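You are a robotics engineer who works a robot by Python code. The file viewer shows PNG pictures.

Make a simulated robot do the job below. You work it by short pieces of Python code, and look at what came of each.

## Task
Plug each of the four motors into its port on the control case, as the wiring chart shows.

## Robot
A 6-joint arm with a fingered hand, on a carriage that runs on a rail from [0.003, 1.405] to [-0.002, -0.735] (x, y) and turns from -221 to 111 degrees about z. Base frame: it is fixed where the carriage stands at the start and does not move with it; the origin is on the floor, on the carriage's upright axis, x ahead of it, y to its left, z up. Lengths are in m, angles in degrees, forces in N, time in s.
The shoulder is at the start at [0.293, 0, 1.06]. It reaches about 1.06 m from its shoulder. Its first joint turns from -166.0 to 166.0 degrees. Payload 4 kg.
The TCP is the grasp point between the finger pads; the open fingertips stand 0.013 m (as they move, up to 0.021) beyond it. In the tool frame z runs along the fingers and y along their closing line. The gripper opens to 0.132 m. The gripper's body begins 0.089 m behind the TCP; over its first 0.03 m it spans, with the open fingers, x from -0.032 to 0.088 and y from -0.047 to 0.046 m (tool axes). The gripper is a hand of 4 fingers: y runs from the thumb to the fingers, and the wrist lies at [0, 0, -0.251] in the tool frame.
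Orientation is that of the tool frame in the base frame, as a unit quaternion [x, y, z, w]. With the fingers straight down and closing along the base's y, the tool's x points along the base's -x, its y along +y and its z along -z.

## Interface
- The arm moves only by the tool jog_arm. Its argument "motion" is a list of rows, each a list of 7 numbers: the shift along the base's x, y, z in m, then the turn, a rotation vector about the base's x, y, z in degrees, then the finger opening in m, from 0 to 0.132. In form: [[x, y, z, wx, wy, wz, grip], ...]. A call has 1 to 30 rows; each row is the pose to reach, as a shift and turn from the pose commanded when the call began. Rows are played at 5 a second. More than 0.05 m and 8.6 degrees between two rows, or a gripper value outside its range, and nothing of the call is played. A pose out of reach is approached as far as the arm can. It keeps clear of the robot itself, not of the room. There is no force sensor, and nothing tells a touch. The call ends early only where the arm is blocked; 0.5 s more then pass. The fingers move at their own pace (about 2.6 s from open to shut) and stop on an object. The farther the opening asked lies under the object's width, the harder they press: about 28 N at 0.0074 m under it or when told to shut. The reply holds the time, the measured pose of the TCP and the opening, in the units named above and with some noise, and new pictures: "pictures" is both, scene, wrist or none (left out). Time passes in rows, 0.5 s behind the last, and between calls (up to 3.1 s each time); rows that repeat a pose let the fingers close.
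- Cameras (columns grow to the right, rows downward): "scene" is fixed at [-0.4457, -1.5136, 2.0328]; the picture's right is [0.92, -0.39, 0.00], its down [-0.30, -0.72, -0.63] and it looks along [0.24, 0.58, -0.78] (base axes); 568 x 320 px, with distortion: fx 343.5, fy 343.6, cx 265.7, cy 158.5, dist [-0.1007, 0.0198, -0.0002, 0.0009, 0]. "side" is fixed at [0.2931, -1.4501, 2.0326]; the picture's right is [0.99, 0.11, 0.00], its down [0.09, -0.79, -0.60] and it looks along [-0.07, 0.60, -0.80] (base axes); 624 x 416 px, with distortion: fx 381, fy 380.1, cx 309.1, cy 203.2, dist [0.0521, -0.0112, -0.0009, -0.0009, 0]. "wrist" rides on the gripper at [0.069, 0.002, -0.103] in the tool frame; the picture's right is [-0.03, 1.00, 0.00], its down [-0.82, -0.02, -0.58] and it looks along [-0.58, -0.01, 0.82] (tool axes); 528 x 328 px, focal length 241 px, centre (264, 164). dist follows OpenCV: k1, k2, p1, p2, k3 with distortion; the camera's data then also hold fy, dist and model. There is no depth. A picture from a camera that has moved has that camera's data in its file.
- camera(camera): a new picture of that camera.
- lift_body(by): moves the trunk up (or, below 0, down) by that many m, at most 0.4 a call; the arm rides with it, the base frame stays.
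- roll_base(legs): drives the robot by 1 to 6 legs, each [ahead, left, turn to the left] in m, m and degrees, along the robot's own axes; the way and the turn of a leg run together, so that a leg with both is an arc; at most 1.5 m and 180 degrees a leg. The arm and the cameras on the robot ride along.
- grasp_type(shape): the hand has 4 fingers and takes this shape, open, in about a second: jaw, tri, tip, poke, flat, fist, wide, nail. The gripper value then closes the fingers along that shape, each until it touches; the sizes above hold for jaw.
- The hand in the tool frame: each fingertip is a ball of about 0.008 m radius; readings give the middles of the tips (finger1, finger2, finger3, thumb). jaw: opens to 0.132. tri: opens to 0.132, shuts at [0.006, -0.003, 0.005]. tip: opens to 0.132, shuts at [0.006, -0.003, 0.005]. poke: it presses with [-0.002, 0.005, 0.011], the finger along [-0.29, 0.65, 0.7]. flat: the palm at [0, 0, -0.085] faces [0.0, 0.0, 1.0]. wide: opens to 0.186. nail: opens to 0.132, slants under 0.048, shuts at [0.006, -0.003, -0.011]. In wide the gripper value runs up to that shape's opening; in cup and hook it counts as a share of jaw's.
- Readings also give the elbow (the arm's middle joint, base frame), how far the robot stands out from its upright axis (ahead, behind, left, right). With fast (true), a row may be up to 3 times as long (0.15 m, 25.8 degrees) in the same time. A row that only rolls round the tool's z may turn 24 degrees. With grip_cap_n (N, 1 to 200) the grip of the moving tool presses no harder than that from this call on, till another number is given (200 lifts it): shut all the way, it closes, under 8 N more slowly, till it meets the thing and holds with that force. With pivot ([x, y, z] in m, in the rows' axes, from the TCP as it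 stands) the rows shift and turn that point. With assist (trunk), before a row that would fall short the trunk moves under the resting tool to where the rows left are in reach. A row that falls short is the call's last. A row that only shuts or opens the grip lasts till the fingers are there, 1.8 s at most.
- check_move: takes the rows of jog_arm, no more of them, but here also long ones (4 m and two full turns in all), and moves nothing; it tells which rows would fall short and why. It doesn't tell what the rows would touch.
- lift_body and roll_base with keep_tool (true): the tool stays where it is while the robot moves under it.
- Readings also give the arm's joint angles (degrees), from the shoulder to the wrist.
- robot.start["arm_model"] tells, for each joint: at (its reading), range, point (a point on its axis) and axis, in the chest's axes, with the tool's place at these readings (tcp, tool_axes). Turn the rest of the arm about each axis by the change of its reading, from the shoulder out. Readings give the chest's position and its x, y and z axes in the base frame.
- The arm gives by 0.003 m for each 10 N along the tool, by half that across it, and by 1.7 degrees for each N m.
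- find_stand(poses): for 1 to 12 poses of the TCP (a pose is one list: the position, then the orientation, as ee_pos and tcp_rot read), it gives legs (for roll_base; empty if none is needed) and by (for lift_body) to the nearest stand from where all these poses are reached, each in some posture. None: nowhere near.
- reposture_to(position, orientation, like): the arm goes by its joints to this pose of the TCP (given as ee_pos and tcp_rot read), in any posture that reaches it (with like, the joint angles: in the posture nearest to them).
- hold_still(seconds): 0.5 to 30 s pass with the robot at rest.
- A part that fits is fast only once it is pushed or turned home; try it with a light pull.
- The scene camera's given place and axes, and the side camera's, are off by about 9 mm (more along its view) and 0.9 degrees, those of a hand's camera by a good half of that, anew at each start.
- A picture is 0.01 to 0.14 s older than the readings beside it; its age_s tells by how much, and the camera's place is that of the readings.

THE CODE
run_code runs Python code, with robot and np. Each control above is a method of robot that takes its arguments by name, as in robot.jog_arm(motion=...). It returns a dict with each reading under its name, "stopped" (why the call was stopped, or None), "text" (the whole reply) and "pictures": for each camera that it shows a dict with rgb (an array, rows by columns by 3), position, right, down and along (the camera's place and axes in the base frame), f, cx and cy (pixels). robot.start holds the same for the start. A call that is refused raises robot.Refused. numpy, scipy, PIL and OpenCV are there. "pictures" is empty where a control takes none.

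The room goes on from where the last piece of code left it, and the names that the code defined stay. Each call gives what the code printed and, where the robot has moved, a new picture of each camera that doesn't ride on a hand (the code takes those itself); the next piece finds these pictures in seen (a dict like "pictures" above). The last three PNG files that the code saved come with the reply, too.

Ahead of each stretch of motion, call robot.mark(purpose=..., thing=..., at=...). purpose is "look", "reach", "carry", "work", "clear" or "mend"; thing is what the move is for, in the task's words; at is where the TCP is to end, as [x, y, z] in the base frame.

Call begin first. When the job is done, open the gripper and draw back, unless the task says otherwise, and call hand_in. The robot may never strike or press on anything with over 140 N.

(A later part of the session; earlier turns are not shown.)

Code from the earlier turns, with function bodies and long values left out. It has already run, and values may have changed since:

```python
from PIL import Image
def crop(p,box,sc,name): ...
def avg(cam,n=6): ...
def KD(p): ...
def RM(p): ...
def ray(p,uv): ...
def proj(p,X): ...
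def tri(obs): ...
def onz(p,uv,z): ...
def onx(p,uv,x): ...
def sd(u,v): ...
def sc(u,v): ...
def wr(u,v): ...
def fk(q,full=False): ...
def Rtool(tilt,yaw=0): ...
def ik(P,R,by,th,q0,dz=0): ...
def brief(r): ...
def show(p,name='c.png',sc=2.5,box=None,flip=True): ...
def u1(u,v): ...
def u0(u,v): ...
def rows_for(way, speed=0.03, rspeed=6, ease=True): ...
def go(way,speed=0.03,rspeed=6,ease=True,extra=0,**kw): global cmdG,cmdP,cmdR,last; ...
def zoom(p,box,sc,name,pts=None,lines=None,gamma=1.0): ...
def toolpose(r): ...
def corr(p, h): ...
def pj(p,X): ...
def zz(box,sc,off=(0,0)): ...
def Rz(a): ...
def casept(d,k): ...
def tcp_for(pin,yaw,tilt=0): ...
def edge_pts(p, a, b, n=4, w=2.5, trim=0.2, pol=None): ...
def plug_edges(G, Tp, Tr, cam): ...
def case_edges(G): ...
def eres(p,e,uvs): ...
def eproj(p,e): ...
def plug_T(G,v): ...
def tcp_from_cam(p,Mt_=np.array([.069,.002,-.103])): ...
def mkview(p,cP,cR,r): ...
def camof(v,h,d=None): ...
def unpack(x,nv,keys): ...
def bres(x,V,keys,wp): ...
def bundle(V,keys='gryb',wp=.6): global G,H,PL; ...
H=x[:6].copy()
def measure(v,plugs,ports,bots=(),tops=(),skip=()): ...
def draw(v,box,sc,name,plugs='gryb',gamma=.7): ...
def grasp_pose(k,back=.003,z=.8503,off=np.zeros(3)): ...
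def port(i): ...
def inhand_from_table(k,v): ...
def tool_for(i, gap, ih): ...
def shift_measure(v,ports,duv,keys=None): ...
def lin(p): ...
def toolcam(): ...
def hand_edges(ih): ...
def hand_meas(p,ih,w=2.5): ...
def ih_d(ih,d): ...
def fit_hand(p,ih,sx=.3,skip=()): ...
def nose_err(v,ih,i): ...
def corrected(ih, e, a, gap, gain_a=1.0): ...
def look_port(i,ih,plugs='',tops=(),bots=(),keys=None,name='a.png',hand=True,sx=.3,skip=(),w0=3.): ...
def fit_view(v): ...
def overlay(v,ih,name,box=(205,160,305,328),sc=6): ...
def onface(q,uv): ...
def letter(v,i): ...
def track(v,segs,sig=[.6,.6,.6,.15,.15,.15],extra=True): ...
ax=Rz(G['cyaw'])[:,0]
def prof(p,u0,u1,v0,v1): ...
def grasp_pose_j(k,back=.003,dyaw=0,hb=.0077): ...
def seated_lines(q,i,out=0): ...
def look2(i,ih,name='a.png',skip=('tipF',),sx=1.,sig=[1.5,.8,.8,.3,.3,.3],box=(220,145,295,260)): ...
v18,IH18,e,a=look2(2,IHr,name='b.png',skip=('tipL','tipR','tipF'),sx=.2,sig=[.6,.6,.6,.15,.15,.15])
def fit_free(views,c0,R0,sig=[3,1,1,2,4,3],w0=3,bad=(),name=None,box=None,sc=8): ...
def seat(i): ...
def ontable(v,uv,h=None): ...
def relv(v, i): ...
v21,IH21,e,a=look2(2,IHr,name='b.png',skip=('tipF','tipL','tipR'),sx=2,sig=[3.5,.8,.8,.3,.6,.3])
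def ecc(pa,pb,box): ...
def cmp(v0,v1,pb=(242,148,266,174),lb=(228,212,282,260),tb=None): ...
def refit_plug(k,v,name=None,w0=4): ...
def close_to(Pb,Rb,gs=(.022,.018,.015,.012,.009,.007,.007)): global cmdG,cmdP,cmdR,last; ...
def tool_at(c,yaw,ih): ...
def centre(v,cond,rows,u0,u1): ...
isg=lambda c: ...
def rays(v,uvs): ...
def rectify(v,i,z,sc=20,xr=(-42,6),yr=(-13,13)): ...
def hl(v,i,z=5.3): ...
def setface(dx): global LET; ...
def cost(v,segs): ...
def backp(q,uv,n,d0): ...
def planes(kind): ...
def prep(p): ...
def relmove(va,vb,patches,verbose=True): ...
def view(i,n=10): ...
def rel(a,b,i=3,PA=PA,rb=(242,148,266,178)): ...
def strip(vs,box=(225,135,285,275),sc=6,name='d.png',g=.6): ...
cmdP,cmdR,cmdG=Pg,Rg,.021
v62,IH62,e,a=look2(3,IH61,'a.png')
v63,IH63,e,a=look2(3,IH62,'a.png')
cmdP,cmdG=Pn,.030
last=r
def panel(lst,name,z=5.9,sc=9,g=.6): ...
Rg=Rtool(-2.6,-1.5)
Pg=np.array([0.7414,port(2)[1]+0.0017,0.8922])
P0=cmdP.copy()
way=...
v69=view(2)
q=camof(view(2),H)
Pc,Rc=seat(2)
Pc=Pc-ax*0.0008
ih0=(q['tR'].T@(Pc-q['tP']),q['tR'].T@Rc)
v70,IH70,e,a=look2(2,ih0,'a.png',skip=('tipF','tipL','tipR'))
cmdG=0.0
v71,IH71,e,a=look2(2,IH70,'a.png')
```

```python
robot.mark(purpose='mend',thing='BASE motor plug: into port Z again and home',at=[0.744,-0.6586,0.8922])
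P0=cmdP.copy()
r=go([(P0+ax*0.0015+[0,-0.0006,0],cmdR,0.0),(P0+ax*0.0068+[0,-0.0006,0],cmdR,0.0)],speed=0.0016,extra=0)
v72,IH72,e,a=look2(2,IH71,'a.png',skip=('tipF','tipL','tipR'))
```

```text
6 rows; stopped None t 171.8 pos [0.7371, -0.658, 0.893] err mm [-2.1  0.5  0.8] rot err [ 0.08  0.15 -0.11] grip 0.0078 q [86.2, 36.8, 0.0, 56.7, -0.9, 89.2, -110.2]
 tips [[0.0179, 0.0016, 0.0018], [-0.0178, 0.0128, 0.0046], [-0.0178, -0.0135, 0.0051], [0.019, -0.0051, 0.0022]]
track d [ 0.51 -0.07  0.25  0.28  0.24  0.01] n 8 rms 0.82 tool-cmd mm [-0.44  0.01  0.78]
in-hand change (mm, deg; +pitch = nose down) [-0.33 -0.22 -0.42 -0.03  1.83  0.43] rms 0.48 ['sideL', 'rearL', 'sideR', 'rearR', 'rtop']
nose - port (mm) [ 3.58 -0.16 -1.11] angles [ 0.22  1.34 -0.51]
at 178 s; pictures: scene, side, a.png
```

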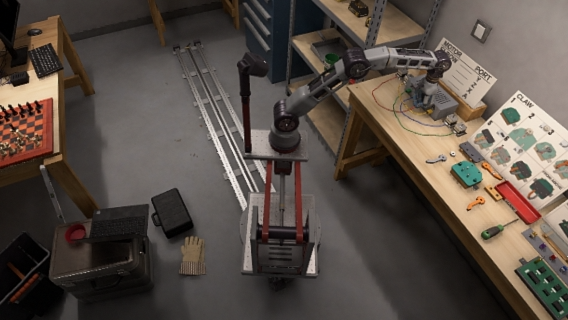

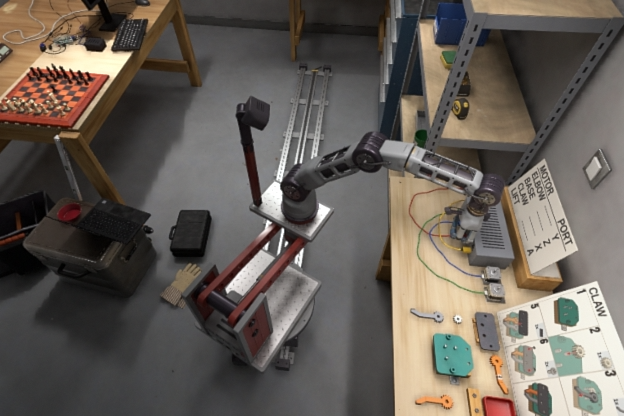

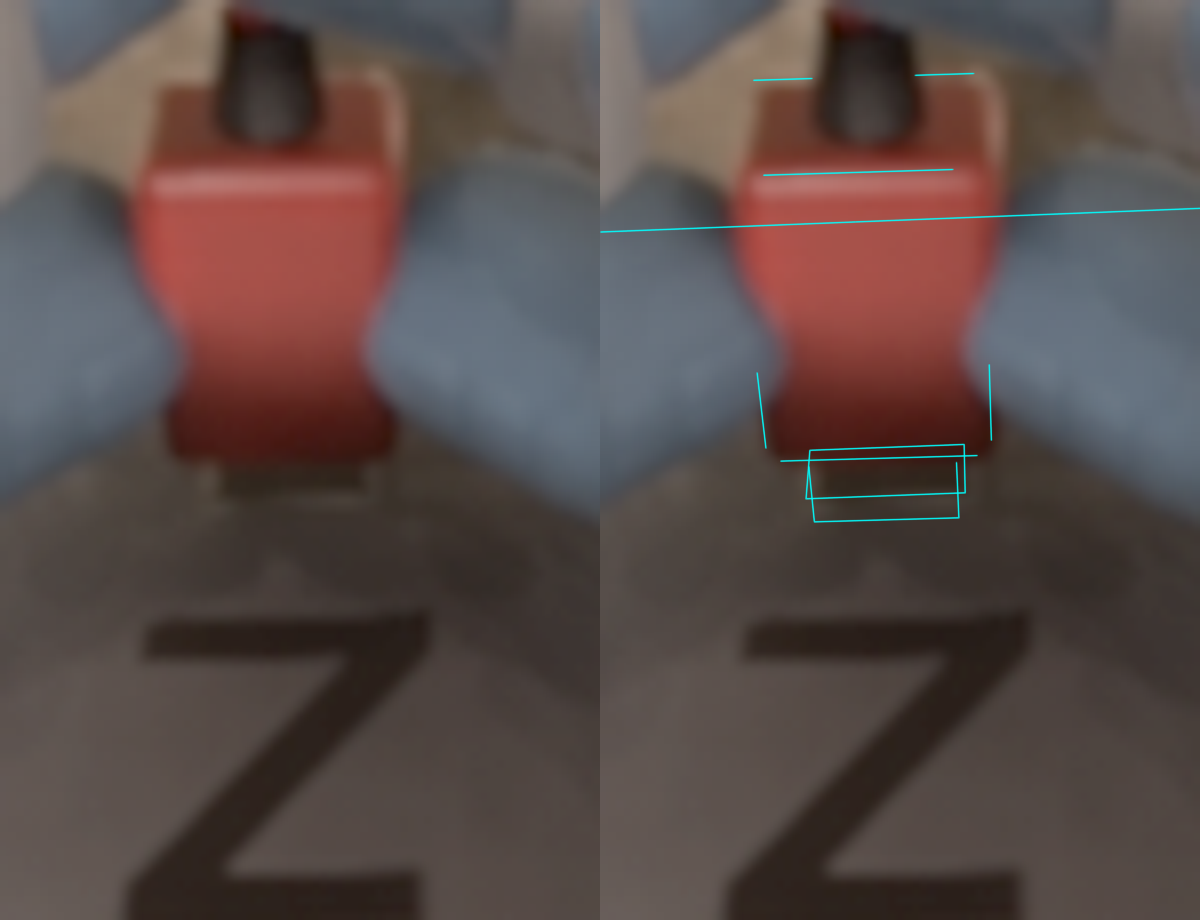

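```python
Pn=cmdP+ax*0.0100+np.array([0,0,-0.0002])
robot.mark(purpose='work',thing='BASE motor plug: press home in port Z',at=[float(x) for x in Pn-ax*0.005])
r=go([(Pn,cmdR,0.0)],speed=0.0022,extra=1)
v73=view(2);print('hl',hl(v73,2))
PZ=[((228,212,282,262),'face'),((455,204,524,256),'face'),((170,294,325,324),'top'),((494,290,524,324),'top'),((58,10,135,130),0.854),((365,10,400,110),0.87),((448,146,490,200),0.889),((455,5,485,130),0.86)]
strip([v21,v69,v70,v73])
Image.fromarray(panel([('v25',2),('v69',2),('v70',2),('v73',2),('v65',3),('v68',3)],'')).save('c.png')
```

```text
7 rows; stopped None t 180.5 pos [0.744, -0.6597, 0.8924] err mm [-5.2 -1.1  0.4] rot err [ 0.08  0.49 -0.22] grip 0.0078 q [85.9, 38.2, 0.0, 54.3, -1.0, 90.4, -110.0]
 tips [[0.0179, 0.0016, 0.0018], [-0.0178, 0.0128, 0.0046], [-0.0178, -0.0135, 0.0051], [0.019, -0.0051, 0.0022]]
track d [-1.81  0.3   0.53  0.05  0.13 -0.01] n 8 rms 1.34 tool-cmd mm [-4.47 -0.19  1.16]
hl -23.79
at 181 s; pictures: scene, side, d.png, c.png
```

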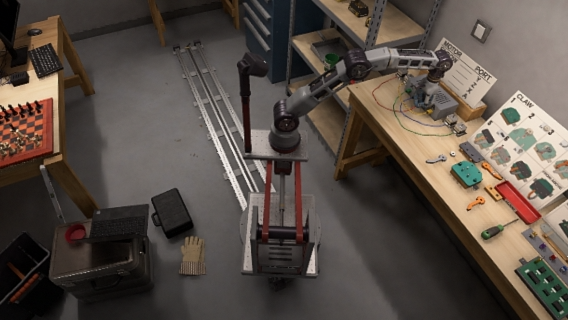

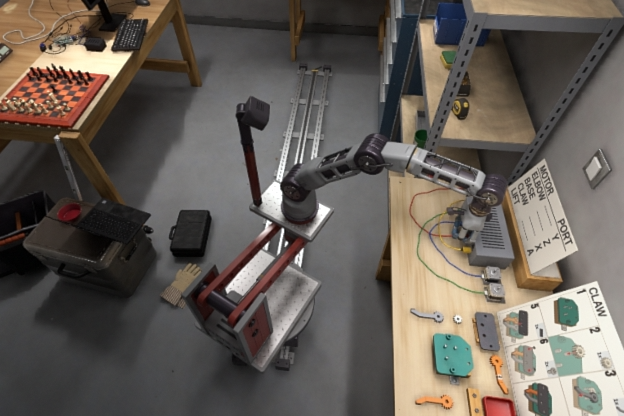

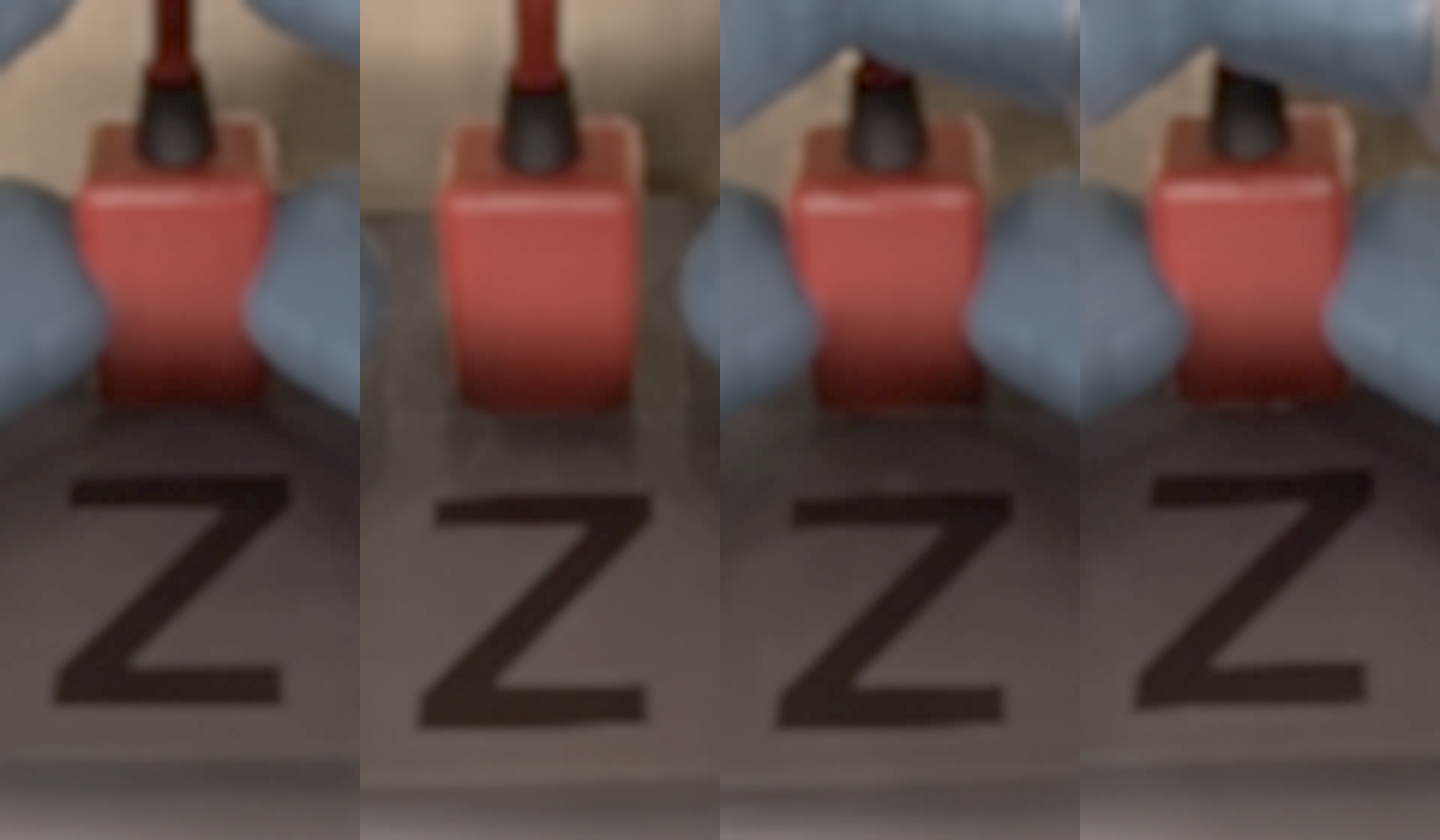

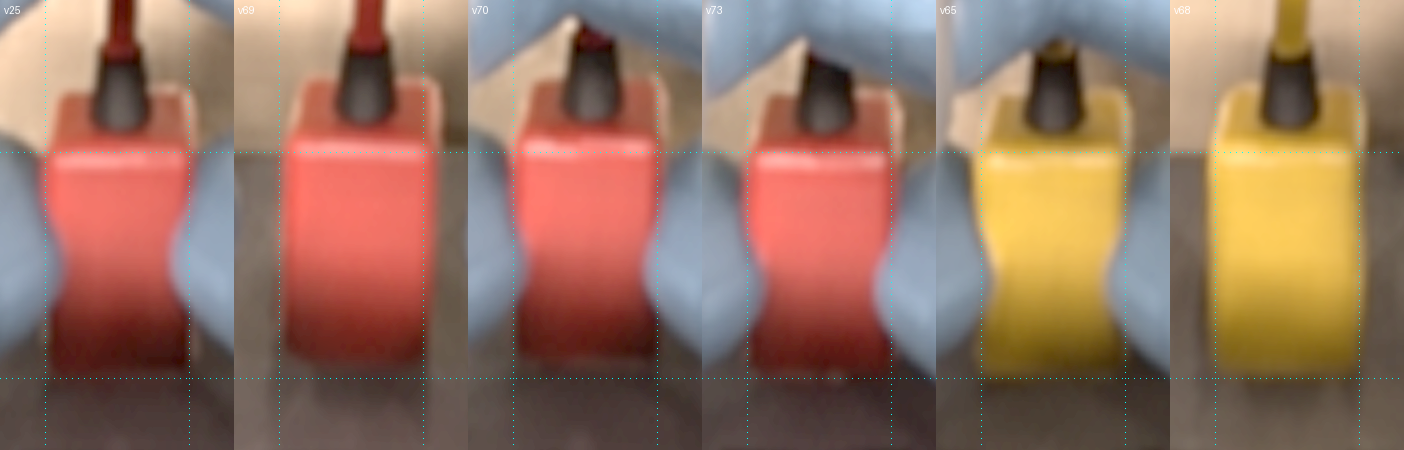

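```python
robot.mark(purpose='work',thing='BASE motor plug in port Z: light check pull',at=[float(x) for x in cmdP-ax*0.006])
r=go([(cmdP-ax*0.0081,cmdR,0.0)],speed=0.002,extra=1)
v74=view(2);print('hl',hl(v74,2));rel(v73,v74,2,PZ,rb=(242,156,266,174))
strip([v70,v73,v74])
```

```text
7 rows; stopped None t 182.0 pos [0.7429, -0.6585, 0.8921] err mm [ 1.8 -0.   0.1] rot err [ 0.19 -0.2   0.01] grip 0.0078 q [86.0, 37.3, 0.0, 55.8, -0.8, 89.2, -110.1]
 tips [[0.0179, 0.0016, 0.0018], [-0.0178, 0.0128, 0.0046], [-0.0178, -0.0135, 0.0051], [0.019, -0.0051, 0.0022]]
track d [ 1.21  0.06  0.03  0.05 -0.02 -0.01] n 8 rms 1.0 tool-cmd mm [ 2.21 -0.03  0.68]
hl -24.29
cmd [-8.1   0.06  0.  ] move mm/deg [-1.5   0.2  -0.39 -0.02 -0.52  0.03] sd [0.01 0.01 0.01 0.   0.01 0.01] rms 1.29
   plug rear: expected if fixed [-0.21  2.73] measured [0.35 1.98] diff px [ 0.56 -0.75]
at 182 s; pictures: scene, side, d.png
```

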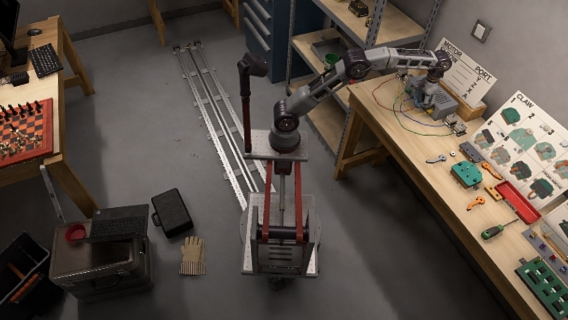

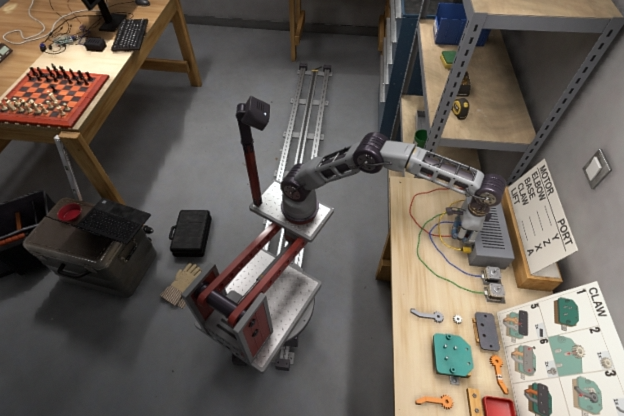

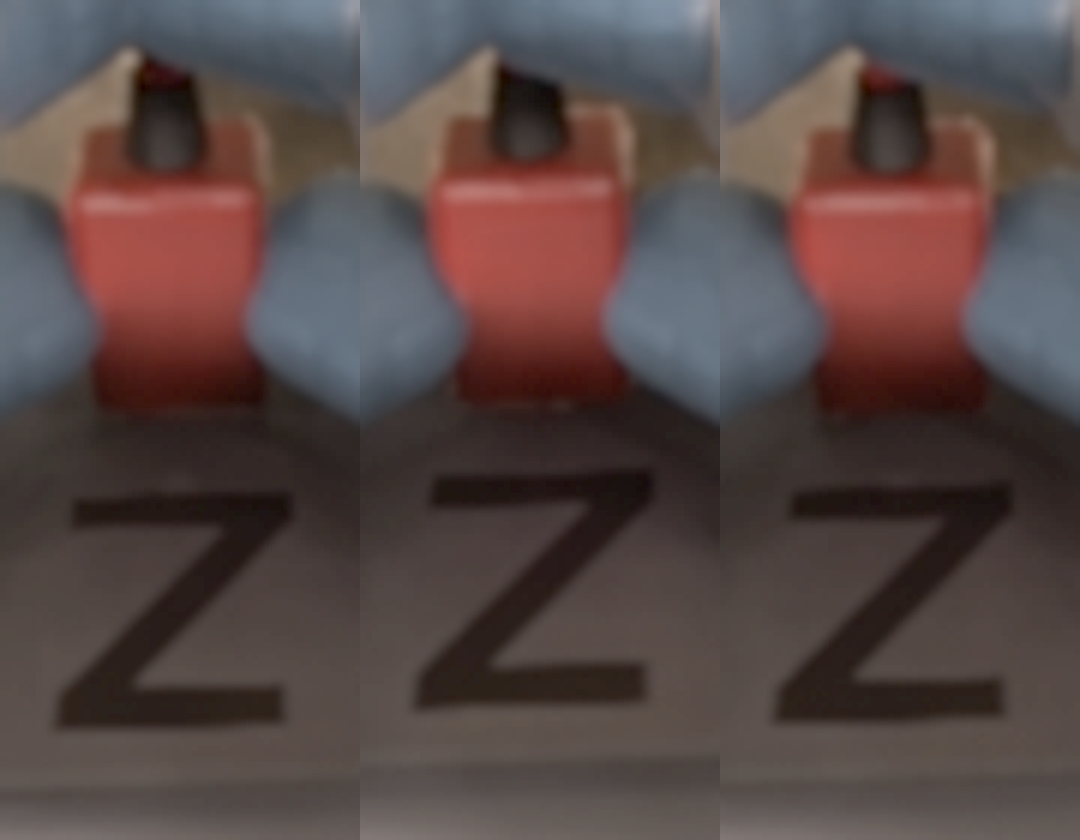

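```python
r=go([(cmdP-ax*0.0015,cmdR,0.0)],speed=0.001,extra=1)
v75=view(2);print('hl',hl(v75,2));rel(v74,v75,2,PZ,rb=(242,156,266,174))
strip([v70,v73,v74,v75])
```

```text
3 rows; stopped None t 182.7 pos [0.7421, -0.6584, 0.892] err mm [2.5 0.1 0. ] rot err [-0.04 -0.19 -0.22] grip 0.0078 q [86.1, 37.0, 0.0, 56.3, -0.8, 88.9, -110.1]
 tips [[0.0179, 0.0016, 0.0018], [-0.0178, 0.0128, 0.0046], [-0.0178, -0.0135, 0.0051], [0.019, -0.0051, 0.0022]]
track d [ 1.41 -0.19  0.38  0.14  0.03 -0.06] n 8 rms 1.17 tool-cmd mm [2.74 0.35 0.59]
hl -25.21
cmd [-1.5   0.01  0.  ] move mm/deg [-0.95  0.37 -0.17  0.03 -0.01 -0.04] sd [0.01 0.01 0.01 0.   0.01 0.01] rms 1.18
   plug rear: expected if fixed [-0.58  1.77] measured [0.26 0.09] diff px [ 0.84 -1.68]
at 188 s; pictures: scene, side, d.png
```

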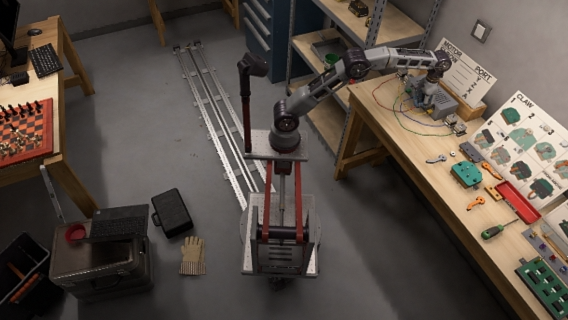

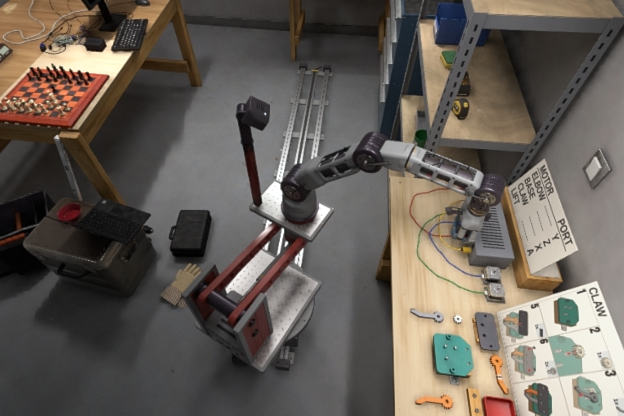

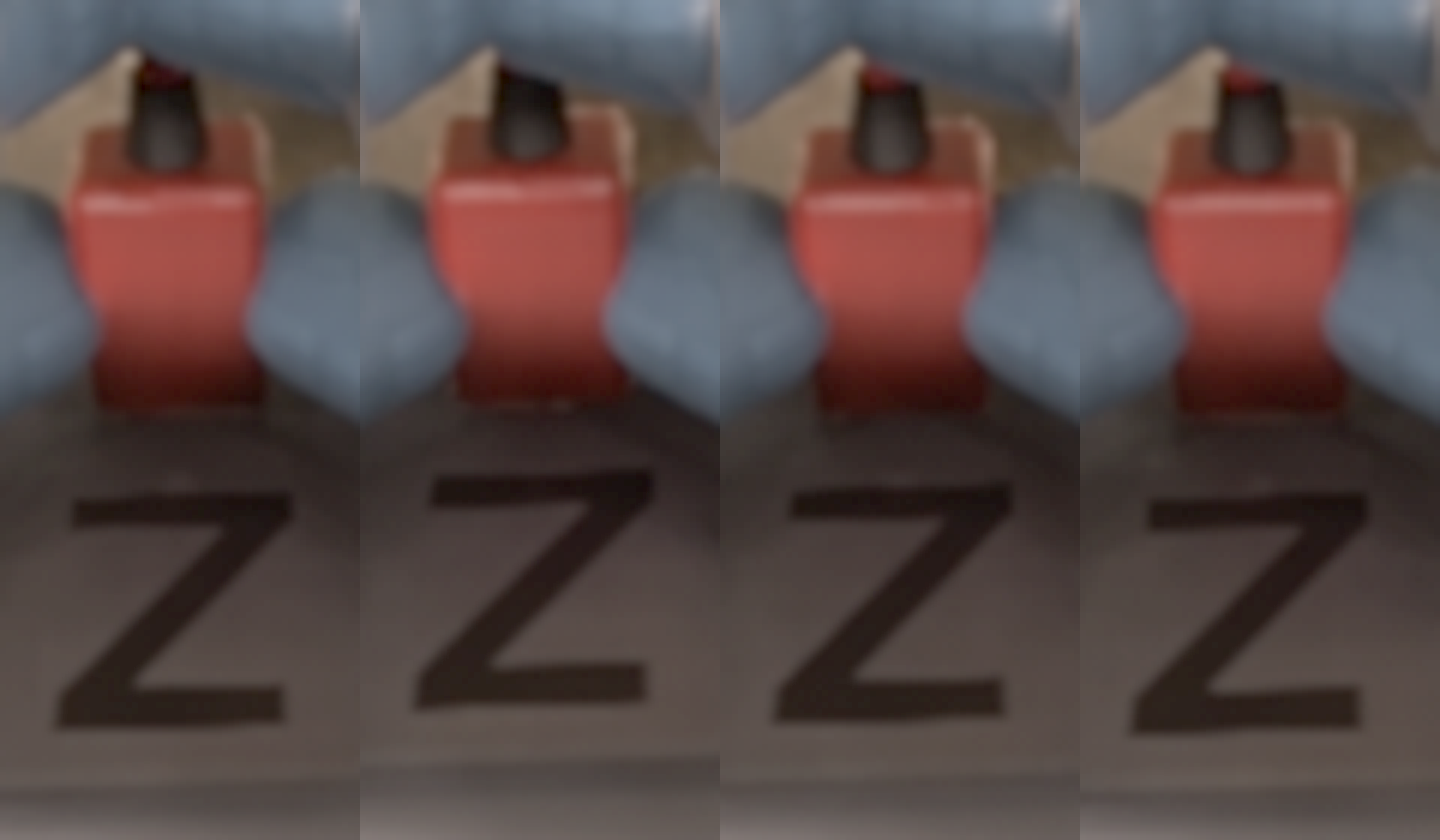

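```python
P0=cmdP.copy();Ph=v73['cP']+np.array([0,-0.0003,0.0]);Pn=Ph-ax*0.0045
robot.mark(purpose='work',thing='BASE motor plug: press home in port Z',at=[float(x) for x in Pn])
r=go([(Ph,cmdR,0.0)],speed=0.0025,extra=1)
v76=view(2);print('hl',hl(v76,2))
def letgo(Pn):
    global cmdP,cmdG,last
    rows=[]
    for f_,g_ in [(.5,0),(1,0),(1,.012),(1,.022),(1,.030),(1,.030)]:
        rows.append([float(x) for x in list((Pn-cmdP)*f_)+[0,0,0,g_]])
    r=robot.jog_arm(motion=rows);last=r;cmdP,cmdG=Pn,.030;brief(r);print(r['fingertips'])
if hl(v76,2)>-24.25:
    robot.mark(purpose='clear',thing='let go of the BASE motor plug',at=[float(x) for x in Pn])
    letgo(Pn)
    v77=view(2);print('hl',hl(v77,2))
    Image.fromarray(panel([('v69',2),('v73',2),('v75',2),('v76',2),('v77',2),('v68',3),('v77',0)],'')).save('c.png')
    show(v77['img'],'d.png',2.5,None,False)
```

```text
6 rows; stopped None t 190.2 pos [0.7439, -0.6579, 0.8925] err mm [-5.3  1.   0.5] rot err [-0.03  0.15 -0.1 ] grip 0.0078 q [86.0, 38.1, 0.0, 54.4, -0.9, 90.3, -110.0]
 tips [[0.0179, 0.0016, 0.0018], [-0.0178, 0.0128, 0.0046], [-0.0178, -0.0135, 0.0051], [0.019, -0.0051, 0.0022]]
track d [-1.11 -0.28 -0.1   0.03 -0.   -0.03] n 8 rms 1.1 tool-cmd mm [-4.1   0.12  0.47]
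hl -23.79
{'stopped': None, 'time_s': 192.9, 'ee_pos': [0.7442, -0.6584, 0.8923], 'tcp_rot': [0.013, 1.0, 0.0, -0.021], 'grip_width': 0.0311, 'joint angles': [86.0, 37.8, 0.0, 55.0, -0.8, 89.6, -110.2]}
[[0.0184, 0.0231, 0.0048], [-0.0179, 0.0268, 0.0056], [-0.0181, -0.0224, 0.0053], [0.0191, -0.0227, 0.0053]]
track d [-0.05 -0.48  0.22  0.15  0.11 -0.05] n 8 rms 0.77 tool-cmd mm [ 0.03 -0.35  0.85]
hl -24.21
at 193 s; pictures: scene, side, c.png, d.png
```

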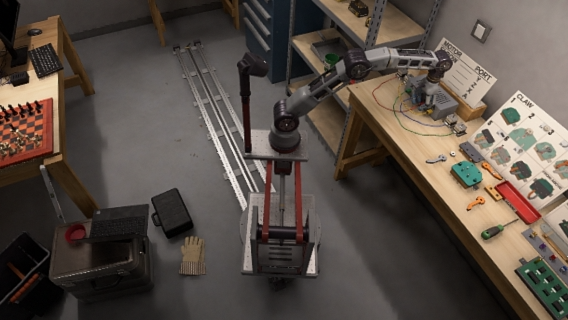

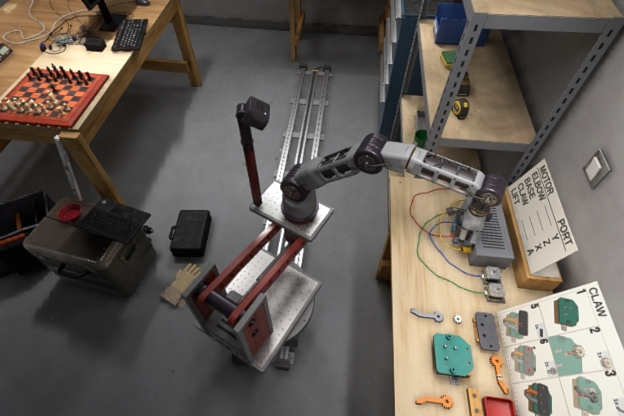

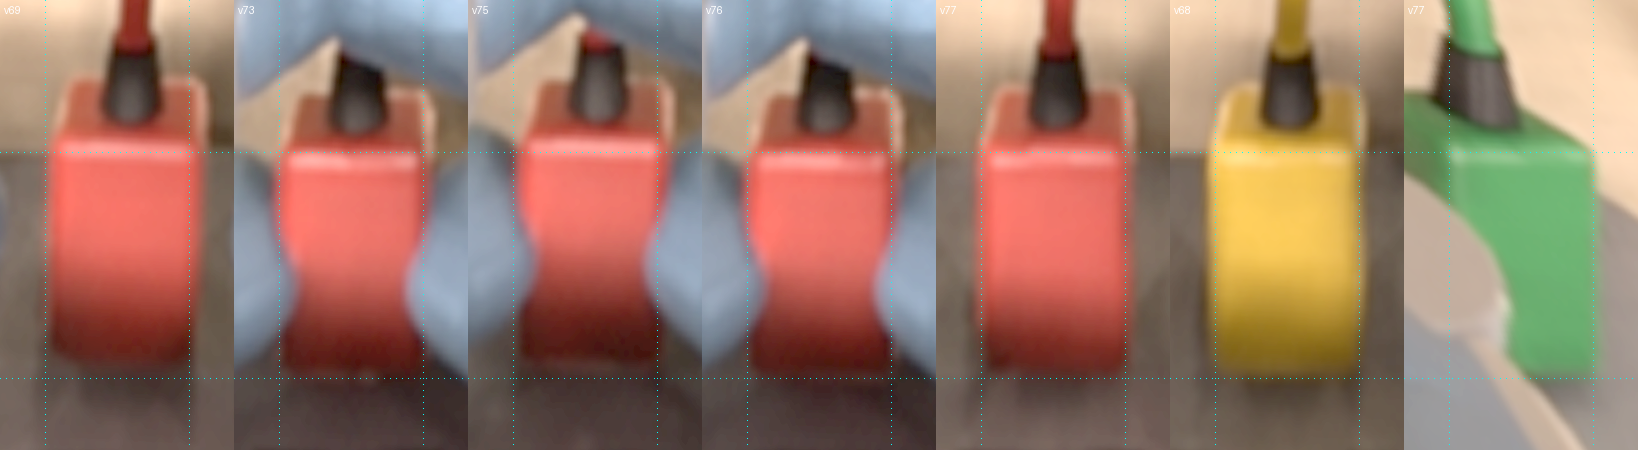

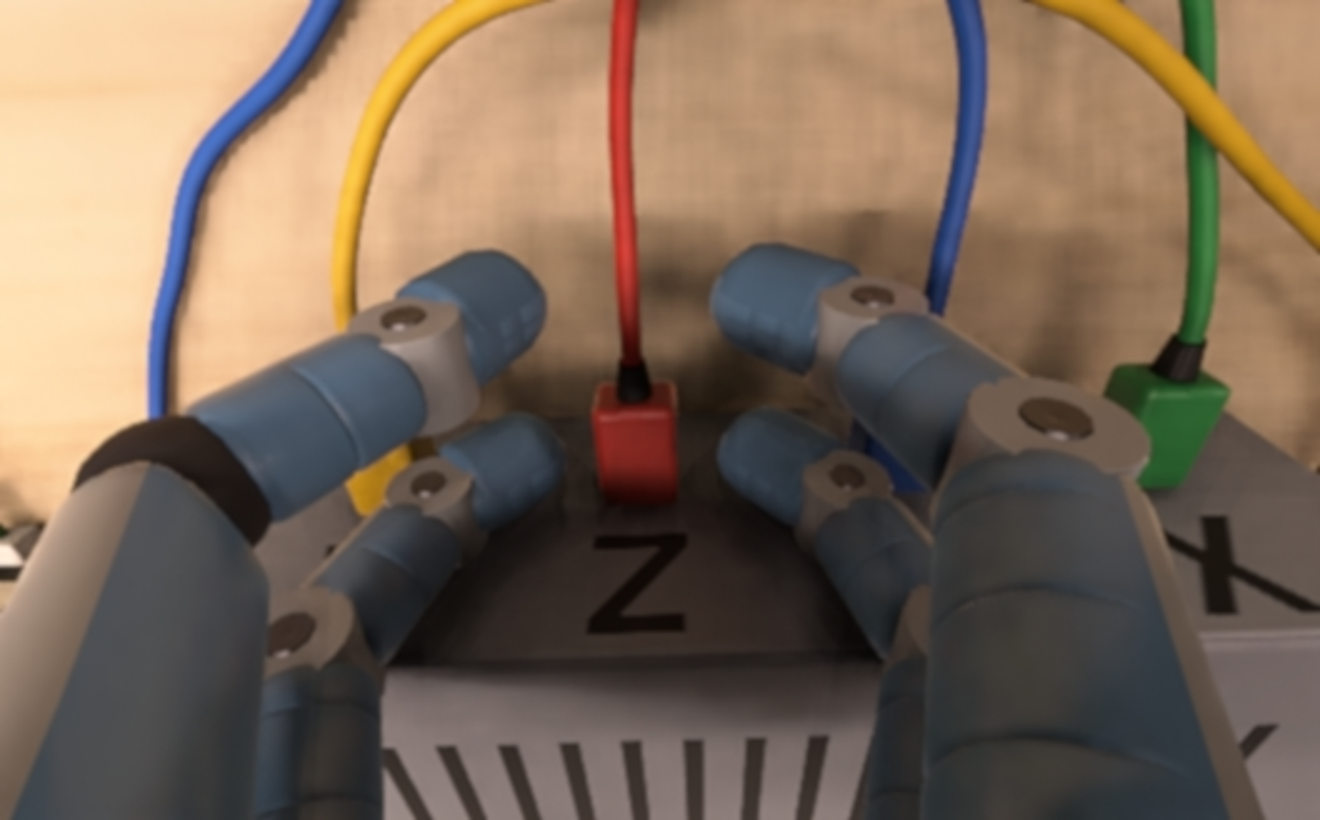

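```python
Rg=Rtool(-2.6,-1.5);Pg=np.array([0.7402,port(1)[1]+0.0027,0.8922])
robot.mark(purpose='mend',thing='ELBOW motor plug in port Y: grip it to seat it fully',at=[float(x) for x in Pg])
P0=cmdP.copy()
way=[(P0+[-0.003,0,0.012],Rg,.030),(P0+[-0.004,0.008,0.021],Rg,.030),(Pg+[-0.0005,-0.008,0.021],Rg,.030),(Pg+[0,0,0.013],Rg,.028),(Pg,Rg,.026)]
r=go(way,speed=0.011,extra=0)
v78=view(1);print('hl',hl(v78,1))
show(v78['img'],'c.png',2.5,None,False)
Image.fromarray(panel([('v42',1),('v78',1),('v77',2),('v78',3),('v68',3)],'')).save('d.png')
```

```text
11 rows; stopped None t 195.6 pos [0.7393, -0.6034, 0.8917] err mm [-0.9 -1.  -0.5] rot err [0.08 0.03 0.01] grip 0.0248 q [81.6, 33.6, 0.0, 62.3, -0.6, 86.6, -105.6]
 tips [[0.0178, 0.0215, 0.0052], [-0.0179, 0.0213, 0.0052], [-0.0175, -0.02, 0.0055], [0.0186, -0.0213, 0.0055]]
track d [ 1.13 -0.5  -0.02 -0.08 -0.08  0.03] n 9 rms 0.74 tool-cmd mm [ 0.84 -0.91  0.1 ]
hl -24.57
at 196 s; pictures: scene, side, c.png, d.png
```

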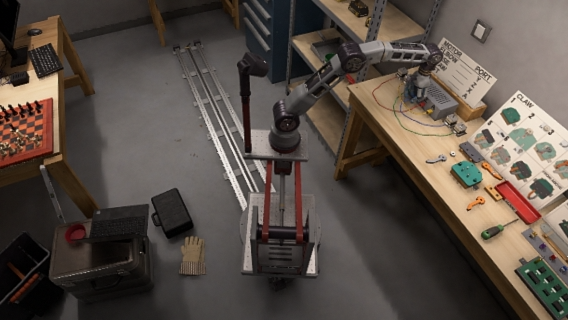

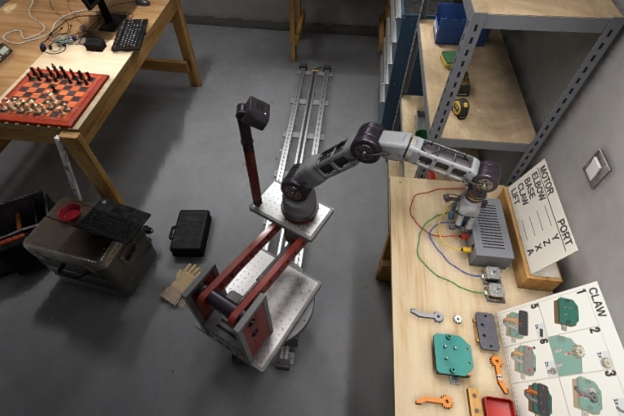

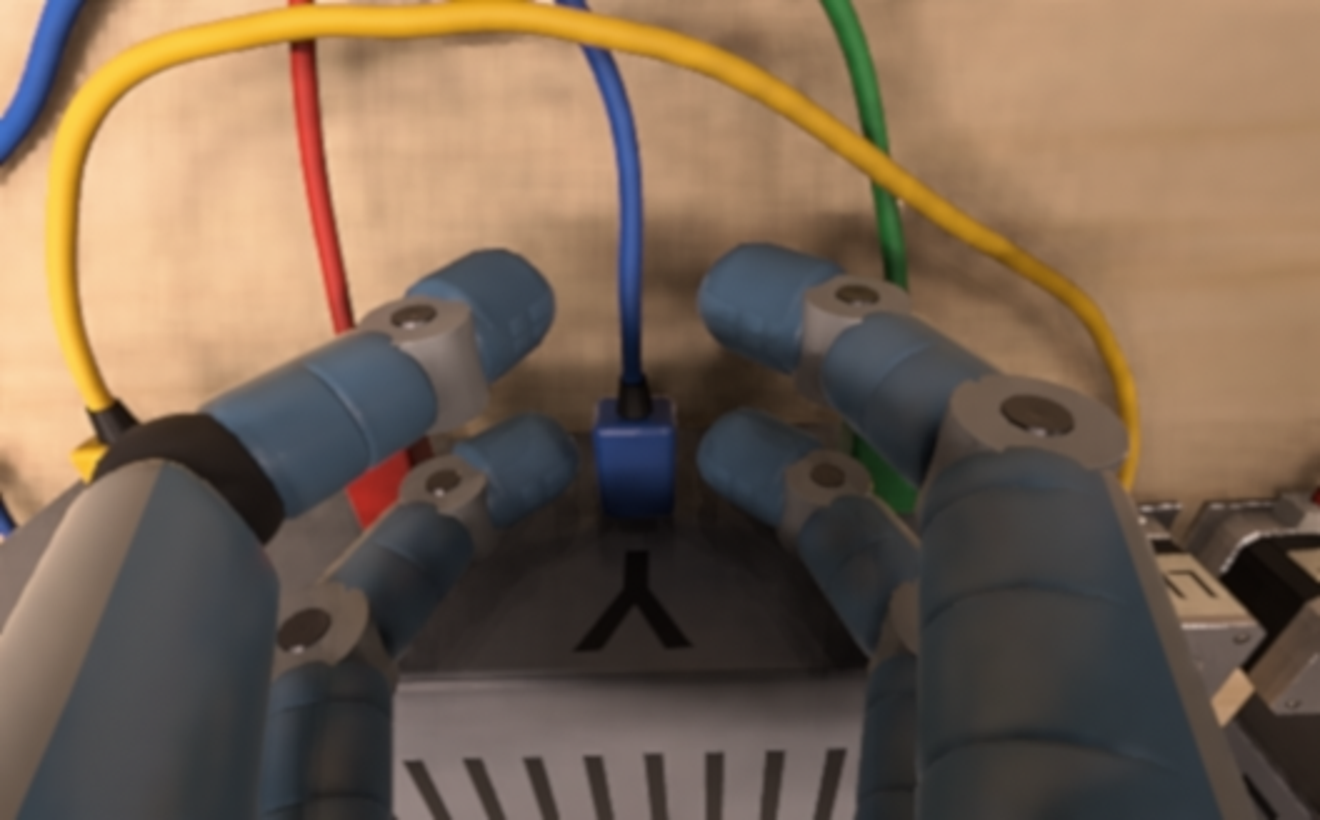

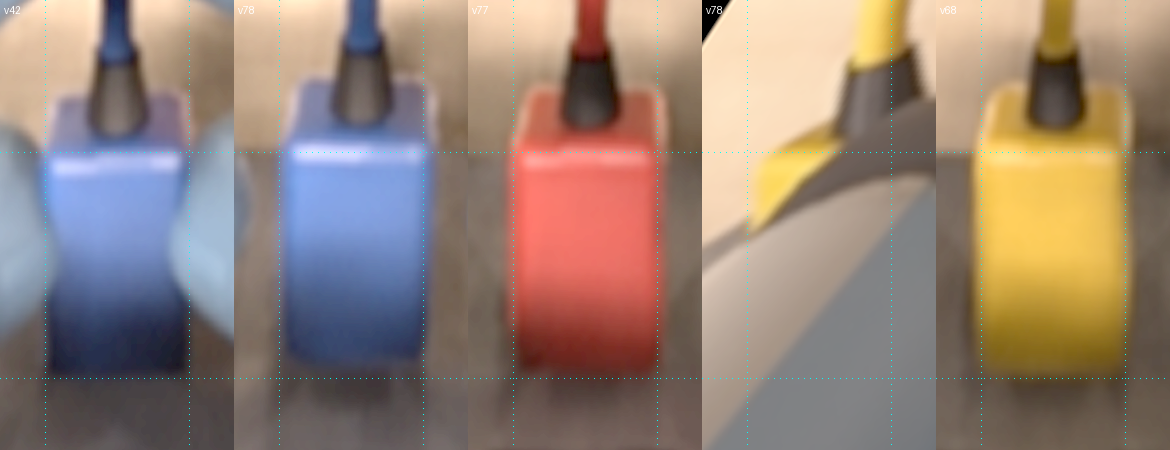

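```python
r=close_to(cmdP.copy(),cmdR,gs=(.022,.018,.015,.012,.007,.0,.0))
Ph=cmdP+ax*0.0073+np.array([0,-0.0010,-0.0002])
robot.mark(purpose='work',thing='ELBOW motor plug: press home in port Y',at=[float(x) for x in Ph-ax*0.0045])
r=go([(Ph,cmdR,0.0)],speed=0.002,extra=1)
v79=view(1);print('hl',hl(v79,1))
Image.fromarray(panel([('v42',1),('v78',1),('v79',1),('v76',2),('v77',2)],'')).save('d.png')
show(v79['img'],'c.png',2.5,None,False)
```

```text
{'stopped': None, 'time_s': 197.6, 'ee_pos': [0.7394, -0.6035, 0.8915], 'tcp_rot': [0.013, 1.0, 0.001, -0.023], 'grip_width': 0.011, 'joint angles': [81.6, 33.6, 0.0, 62.3, -0.6, 86.7, -105.6]}
[[0.0172, 0.0034, 0.0012], [-0.0181, 0.0122, 0.0038], [-0.0182, -0.0128, 0.0036], [0.0188, -0.0046, 0.0008]]
6 rows; stopped None t 199.1 pos [0.7421, -0.6035, 0.892] err mm [-5.4 -0.   0. ] rot err [ 0.08  0.49 -0.11] grip 0.0098 q [81.5, 34.6, 0.0, 60.6, -0.7, 87.8, -105.6]
 tips [[0.0172, 0.0034, 0.0012], [-0.0181, 0.0122, 0.0038], [-0.0182, -0.0128, 0.0036], [0.0188, -0.0046, 0.0008]]
track d [-1.03 -0.15 -0.08 -0.06  0.03  0.1 ] n 9 rms 1.12 tool-cmd mm [-3.67 -0.71  0.15]
hl -23.36
at 199 s; pictures: scene, side, d.png, c.png
```

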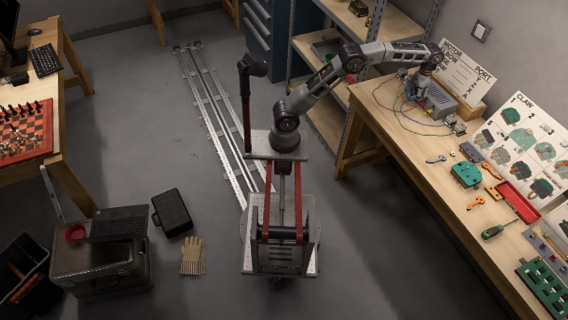

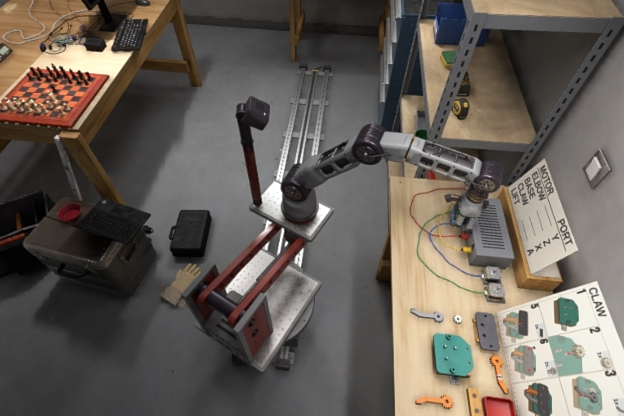

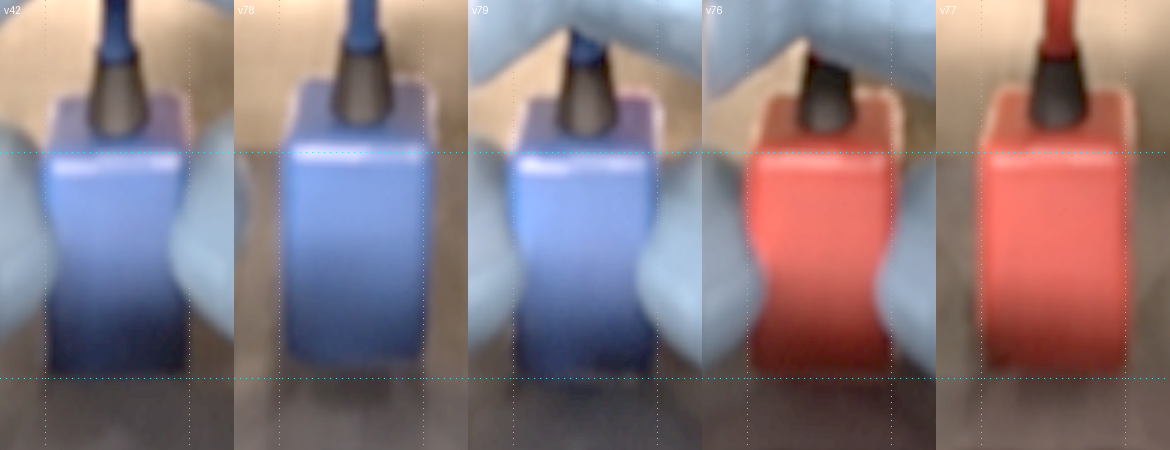

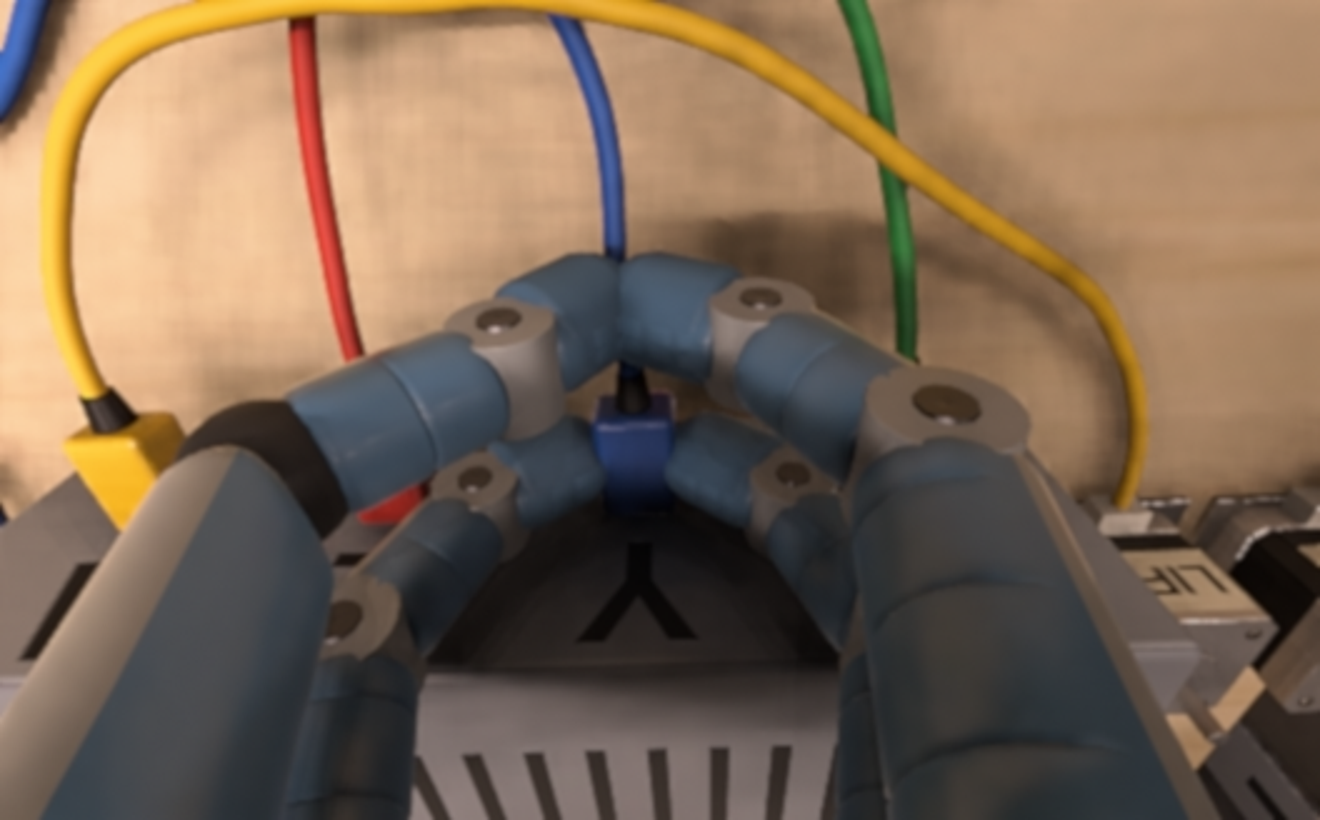

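```python
robot.mark(purpose='work',thing='ELBOW motor plug in port Y: light check pull',at=[float(x) for x in cmdP-ax*0.0055])
r=go([(cmdP-ax*0.0062,cmdR,0.0)],speed=0.002,extra=1)
v80=view(1);h=hl(v80,1);print('hl',h)
PY=[((228,212,282,262),'face'),((170,296,325,324),'top'),((12,10,120,140),0.872),((116,20,146,130),0.865),((340,10,372,50),0.858),((26,158,66,190),0.889),((452,215,500,250),0.89)]
rel(v79,v80,1,PY,rb=(242,156,266,178))
if h>-24.0:
    Pn=cmdP+ax*0.0024
    robot.mark(purpose='clear',thing='let go of the ELBOW motor plug',at=[float(x) for x in Pn])
    letgo(Pn)
    v81=view(1);print('hl',hl(v81,1))
    Image.fromarray(panel([('v78',1),('v79',1),('v80',1),('v81',1),('v77',2),('v68',3),('v77',0)],'')).save('d.png')
    show(v81['img'],'c.png',2.5,None,False)
```

```text
5 rows; stopped None t 200.2 pos [0.741, -0.6031, 0.8908] err mm [-0.3  0.3 -1.2] rot err [ 0.08 -0.08 -0.11] grip 0.0097 q [81.5, 33.9, 0.0, 61.8, -0.6, 86.8, -105.6]
 tips [[0.0172, 0.0034, 0.0012], [-0.0181, 0.0122, 0.0038], [-0.0182, -0.0128, 0.0036], [0.0188, -0.0046, 0.0008]]
track d [ 1.82 -0.63 -0.64 -0.23 -0.12  0.09] n 9 rms 1.24 tool-cmd mm [ 2.02 -0.52 -0.5 ]
hl -23.36
cmd [-6.2   0.04  0.  ] move mm/deg [-0.98  0.39 -0.07 -0.04 -0.39 -0.04] sd [0.01 0.01 0.01 0.01 0.01 0.  ] rms 1.44
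   plug rear: expected if fixed [-0.61  1.59] measured [-0.25  1.47] diff px [ 0.36 -0.12]
{'stopped': None, 'time_s': 202.1, 'ee_pos': [0.7421, -0.6031, 0.8912], 'tcp_rot': [0.014, 1.0, 0.001, -0.022], 'grip_width': 0.0294, 'joint angles': [81.5, 34.1, 0.0, 61.4, -0.6, 87.0, -105.5]}
[[0.0183, 0.0229, 0.0049], [-0.0178, 0.0225, 0.0062], [-0.018, -0.0233, 0.0043], [0.0185, -0.023, 0.006]]
track d [-0.   -0.45  0.41 -0.11  0.12  0.13] n 9 rms 0.86 tool-cmd mm [-0.71  0.22  0.9 ]
hl -24.21
at 202 s; pictures: scene, side, d.png, c.png
```

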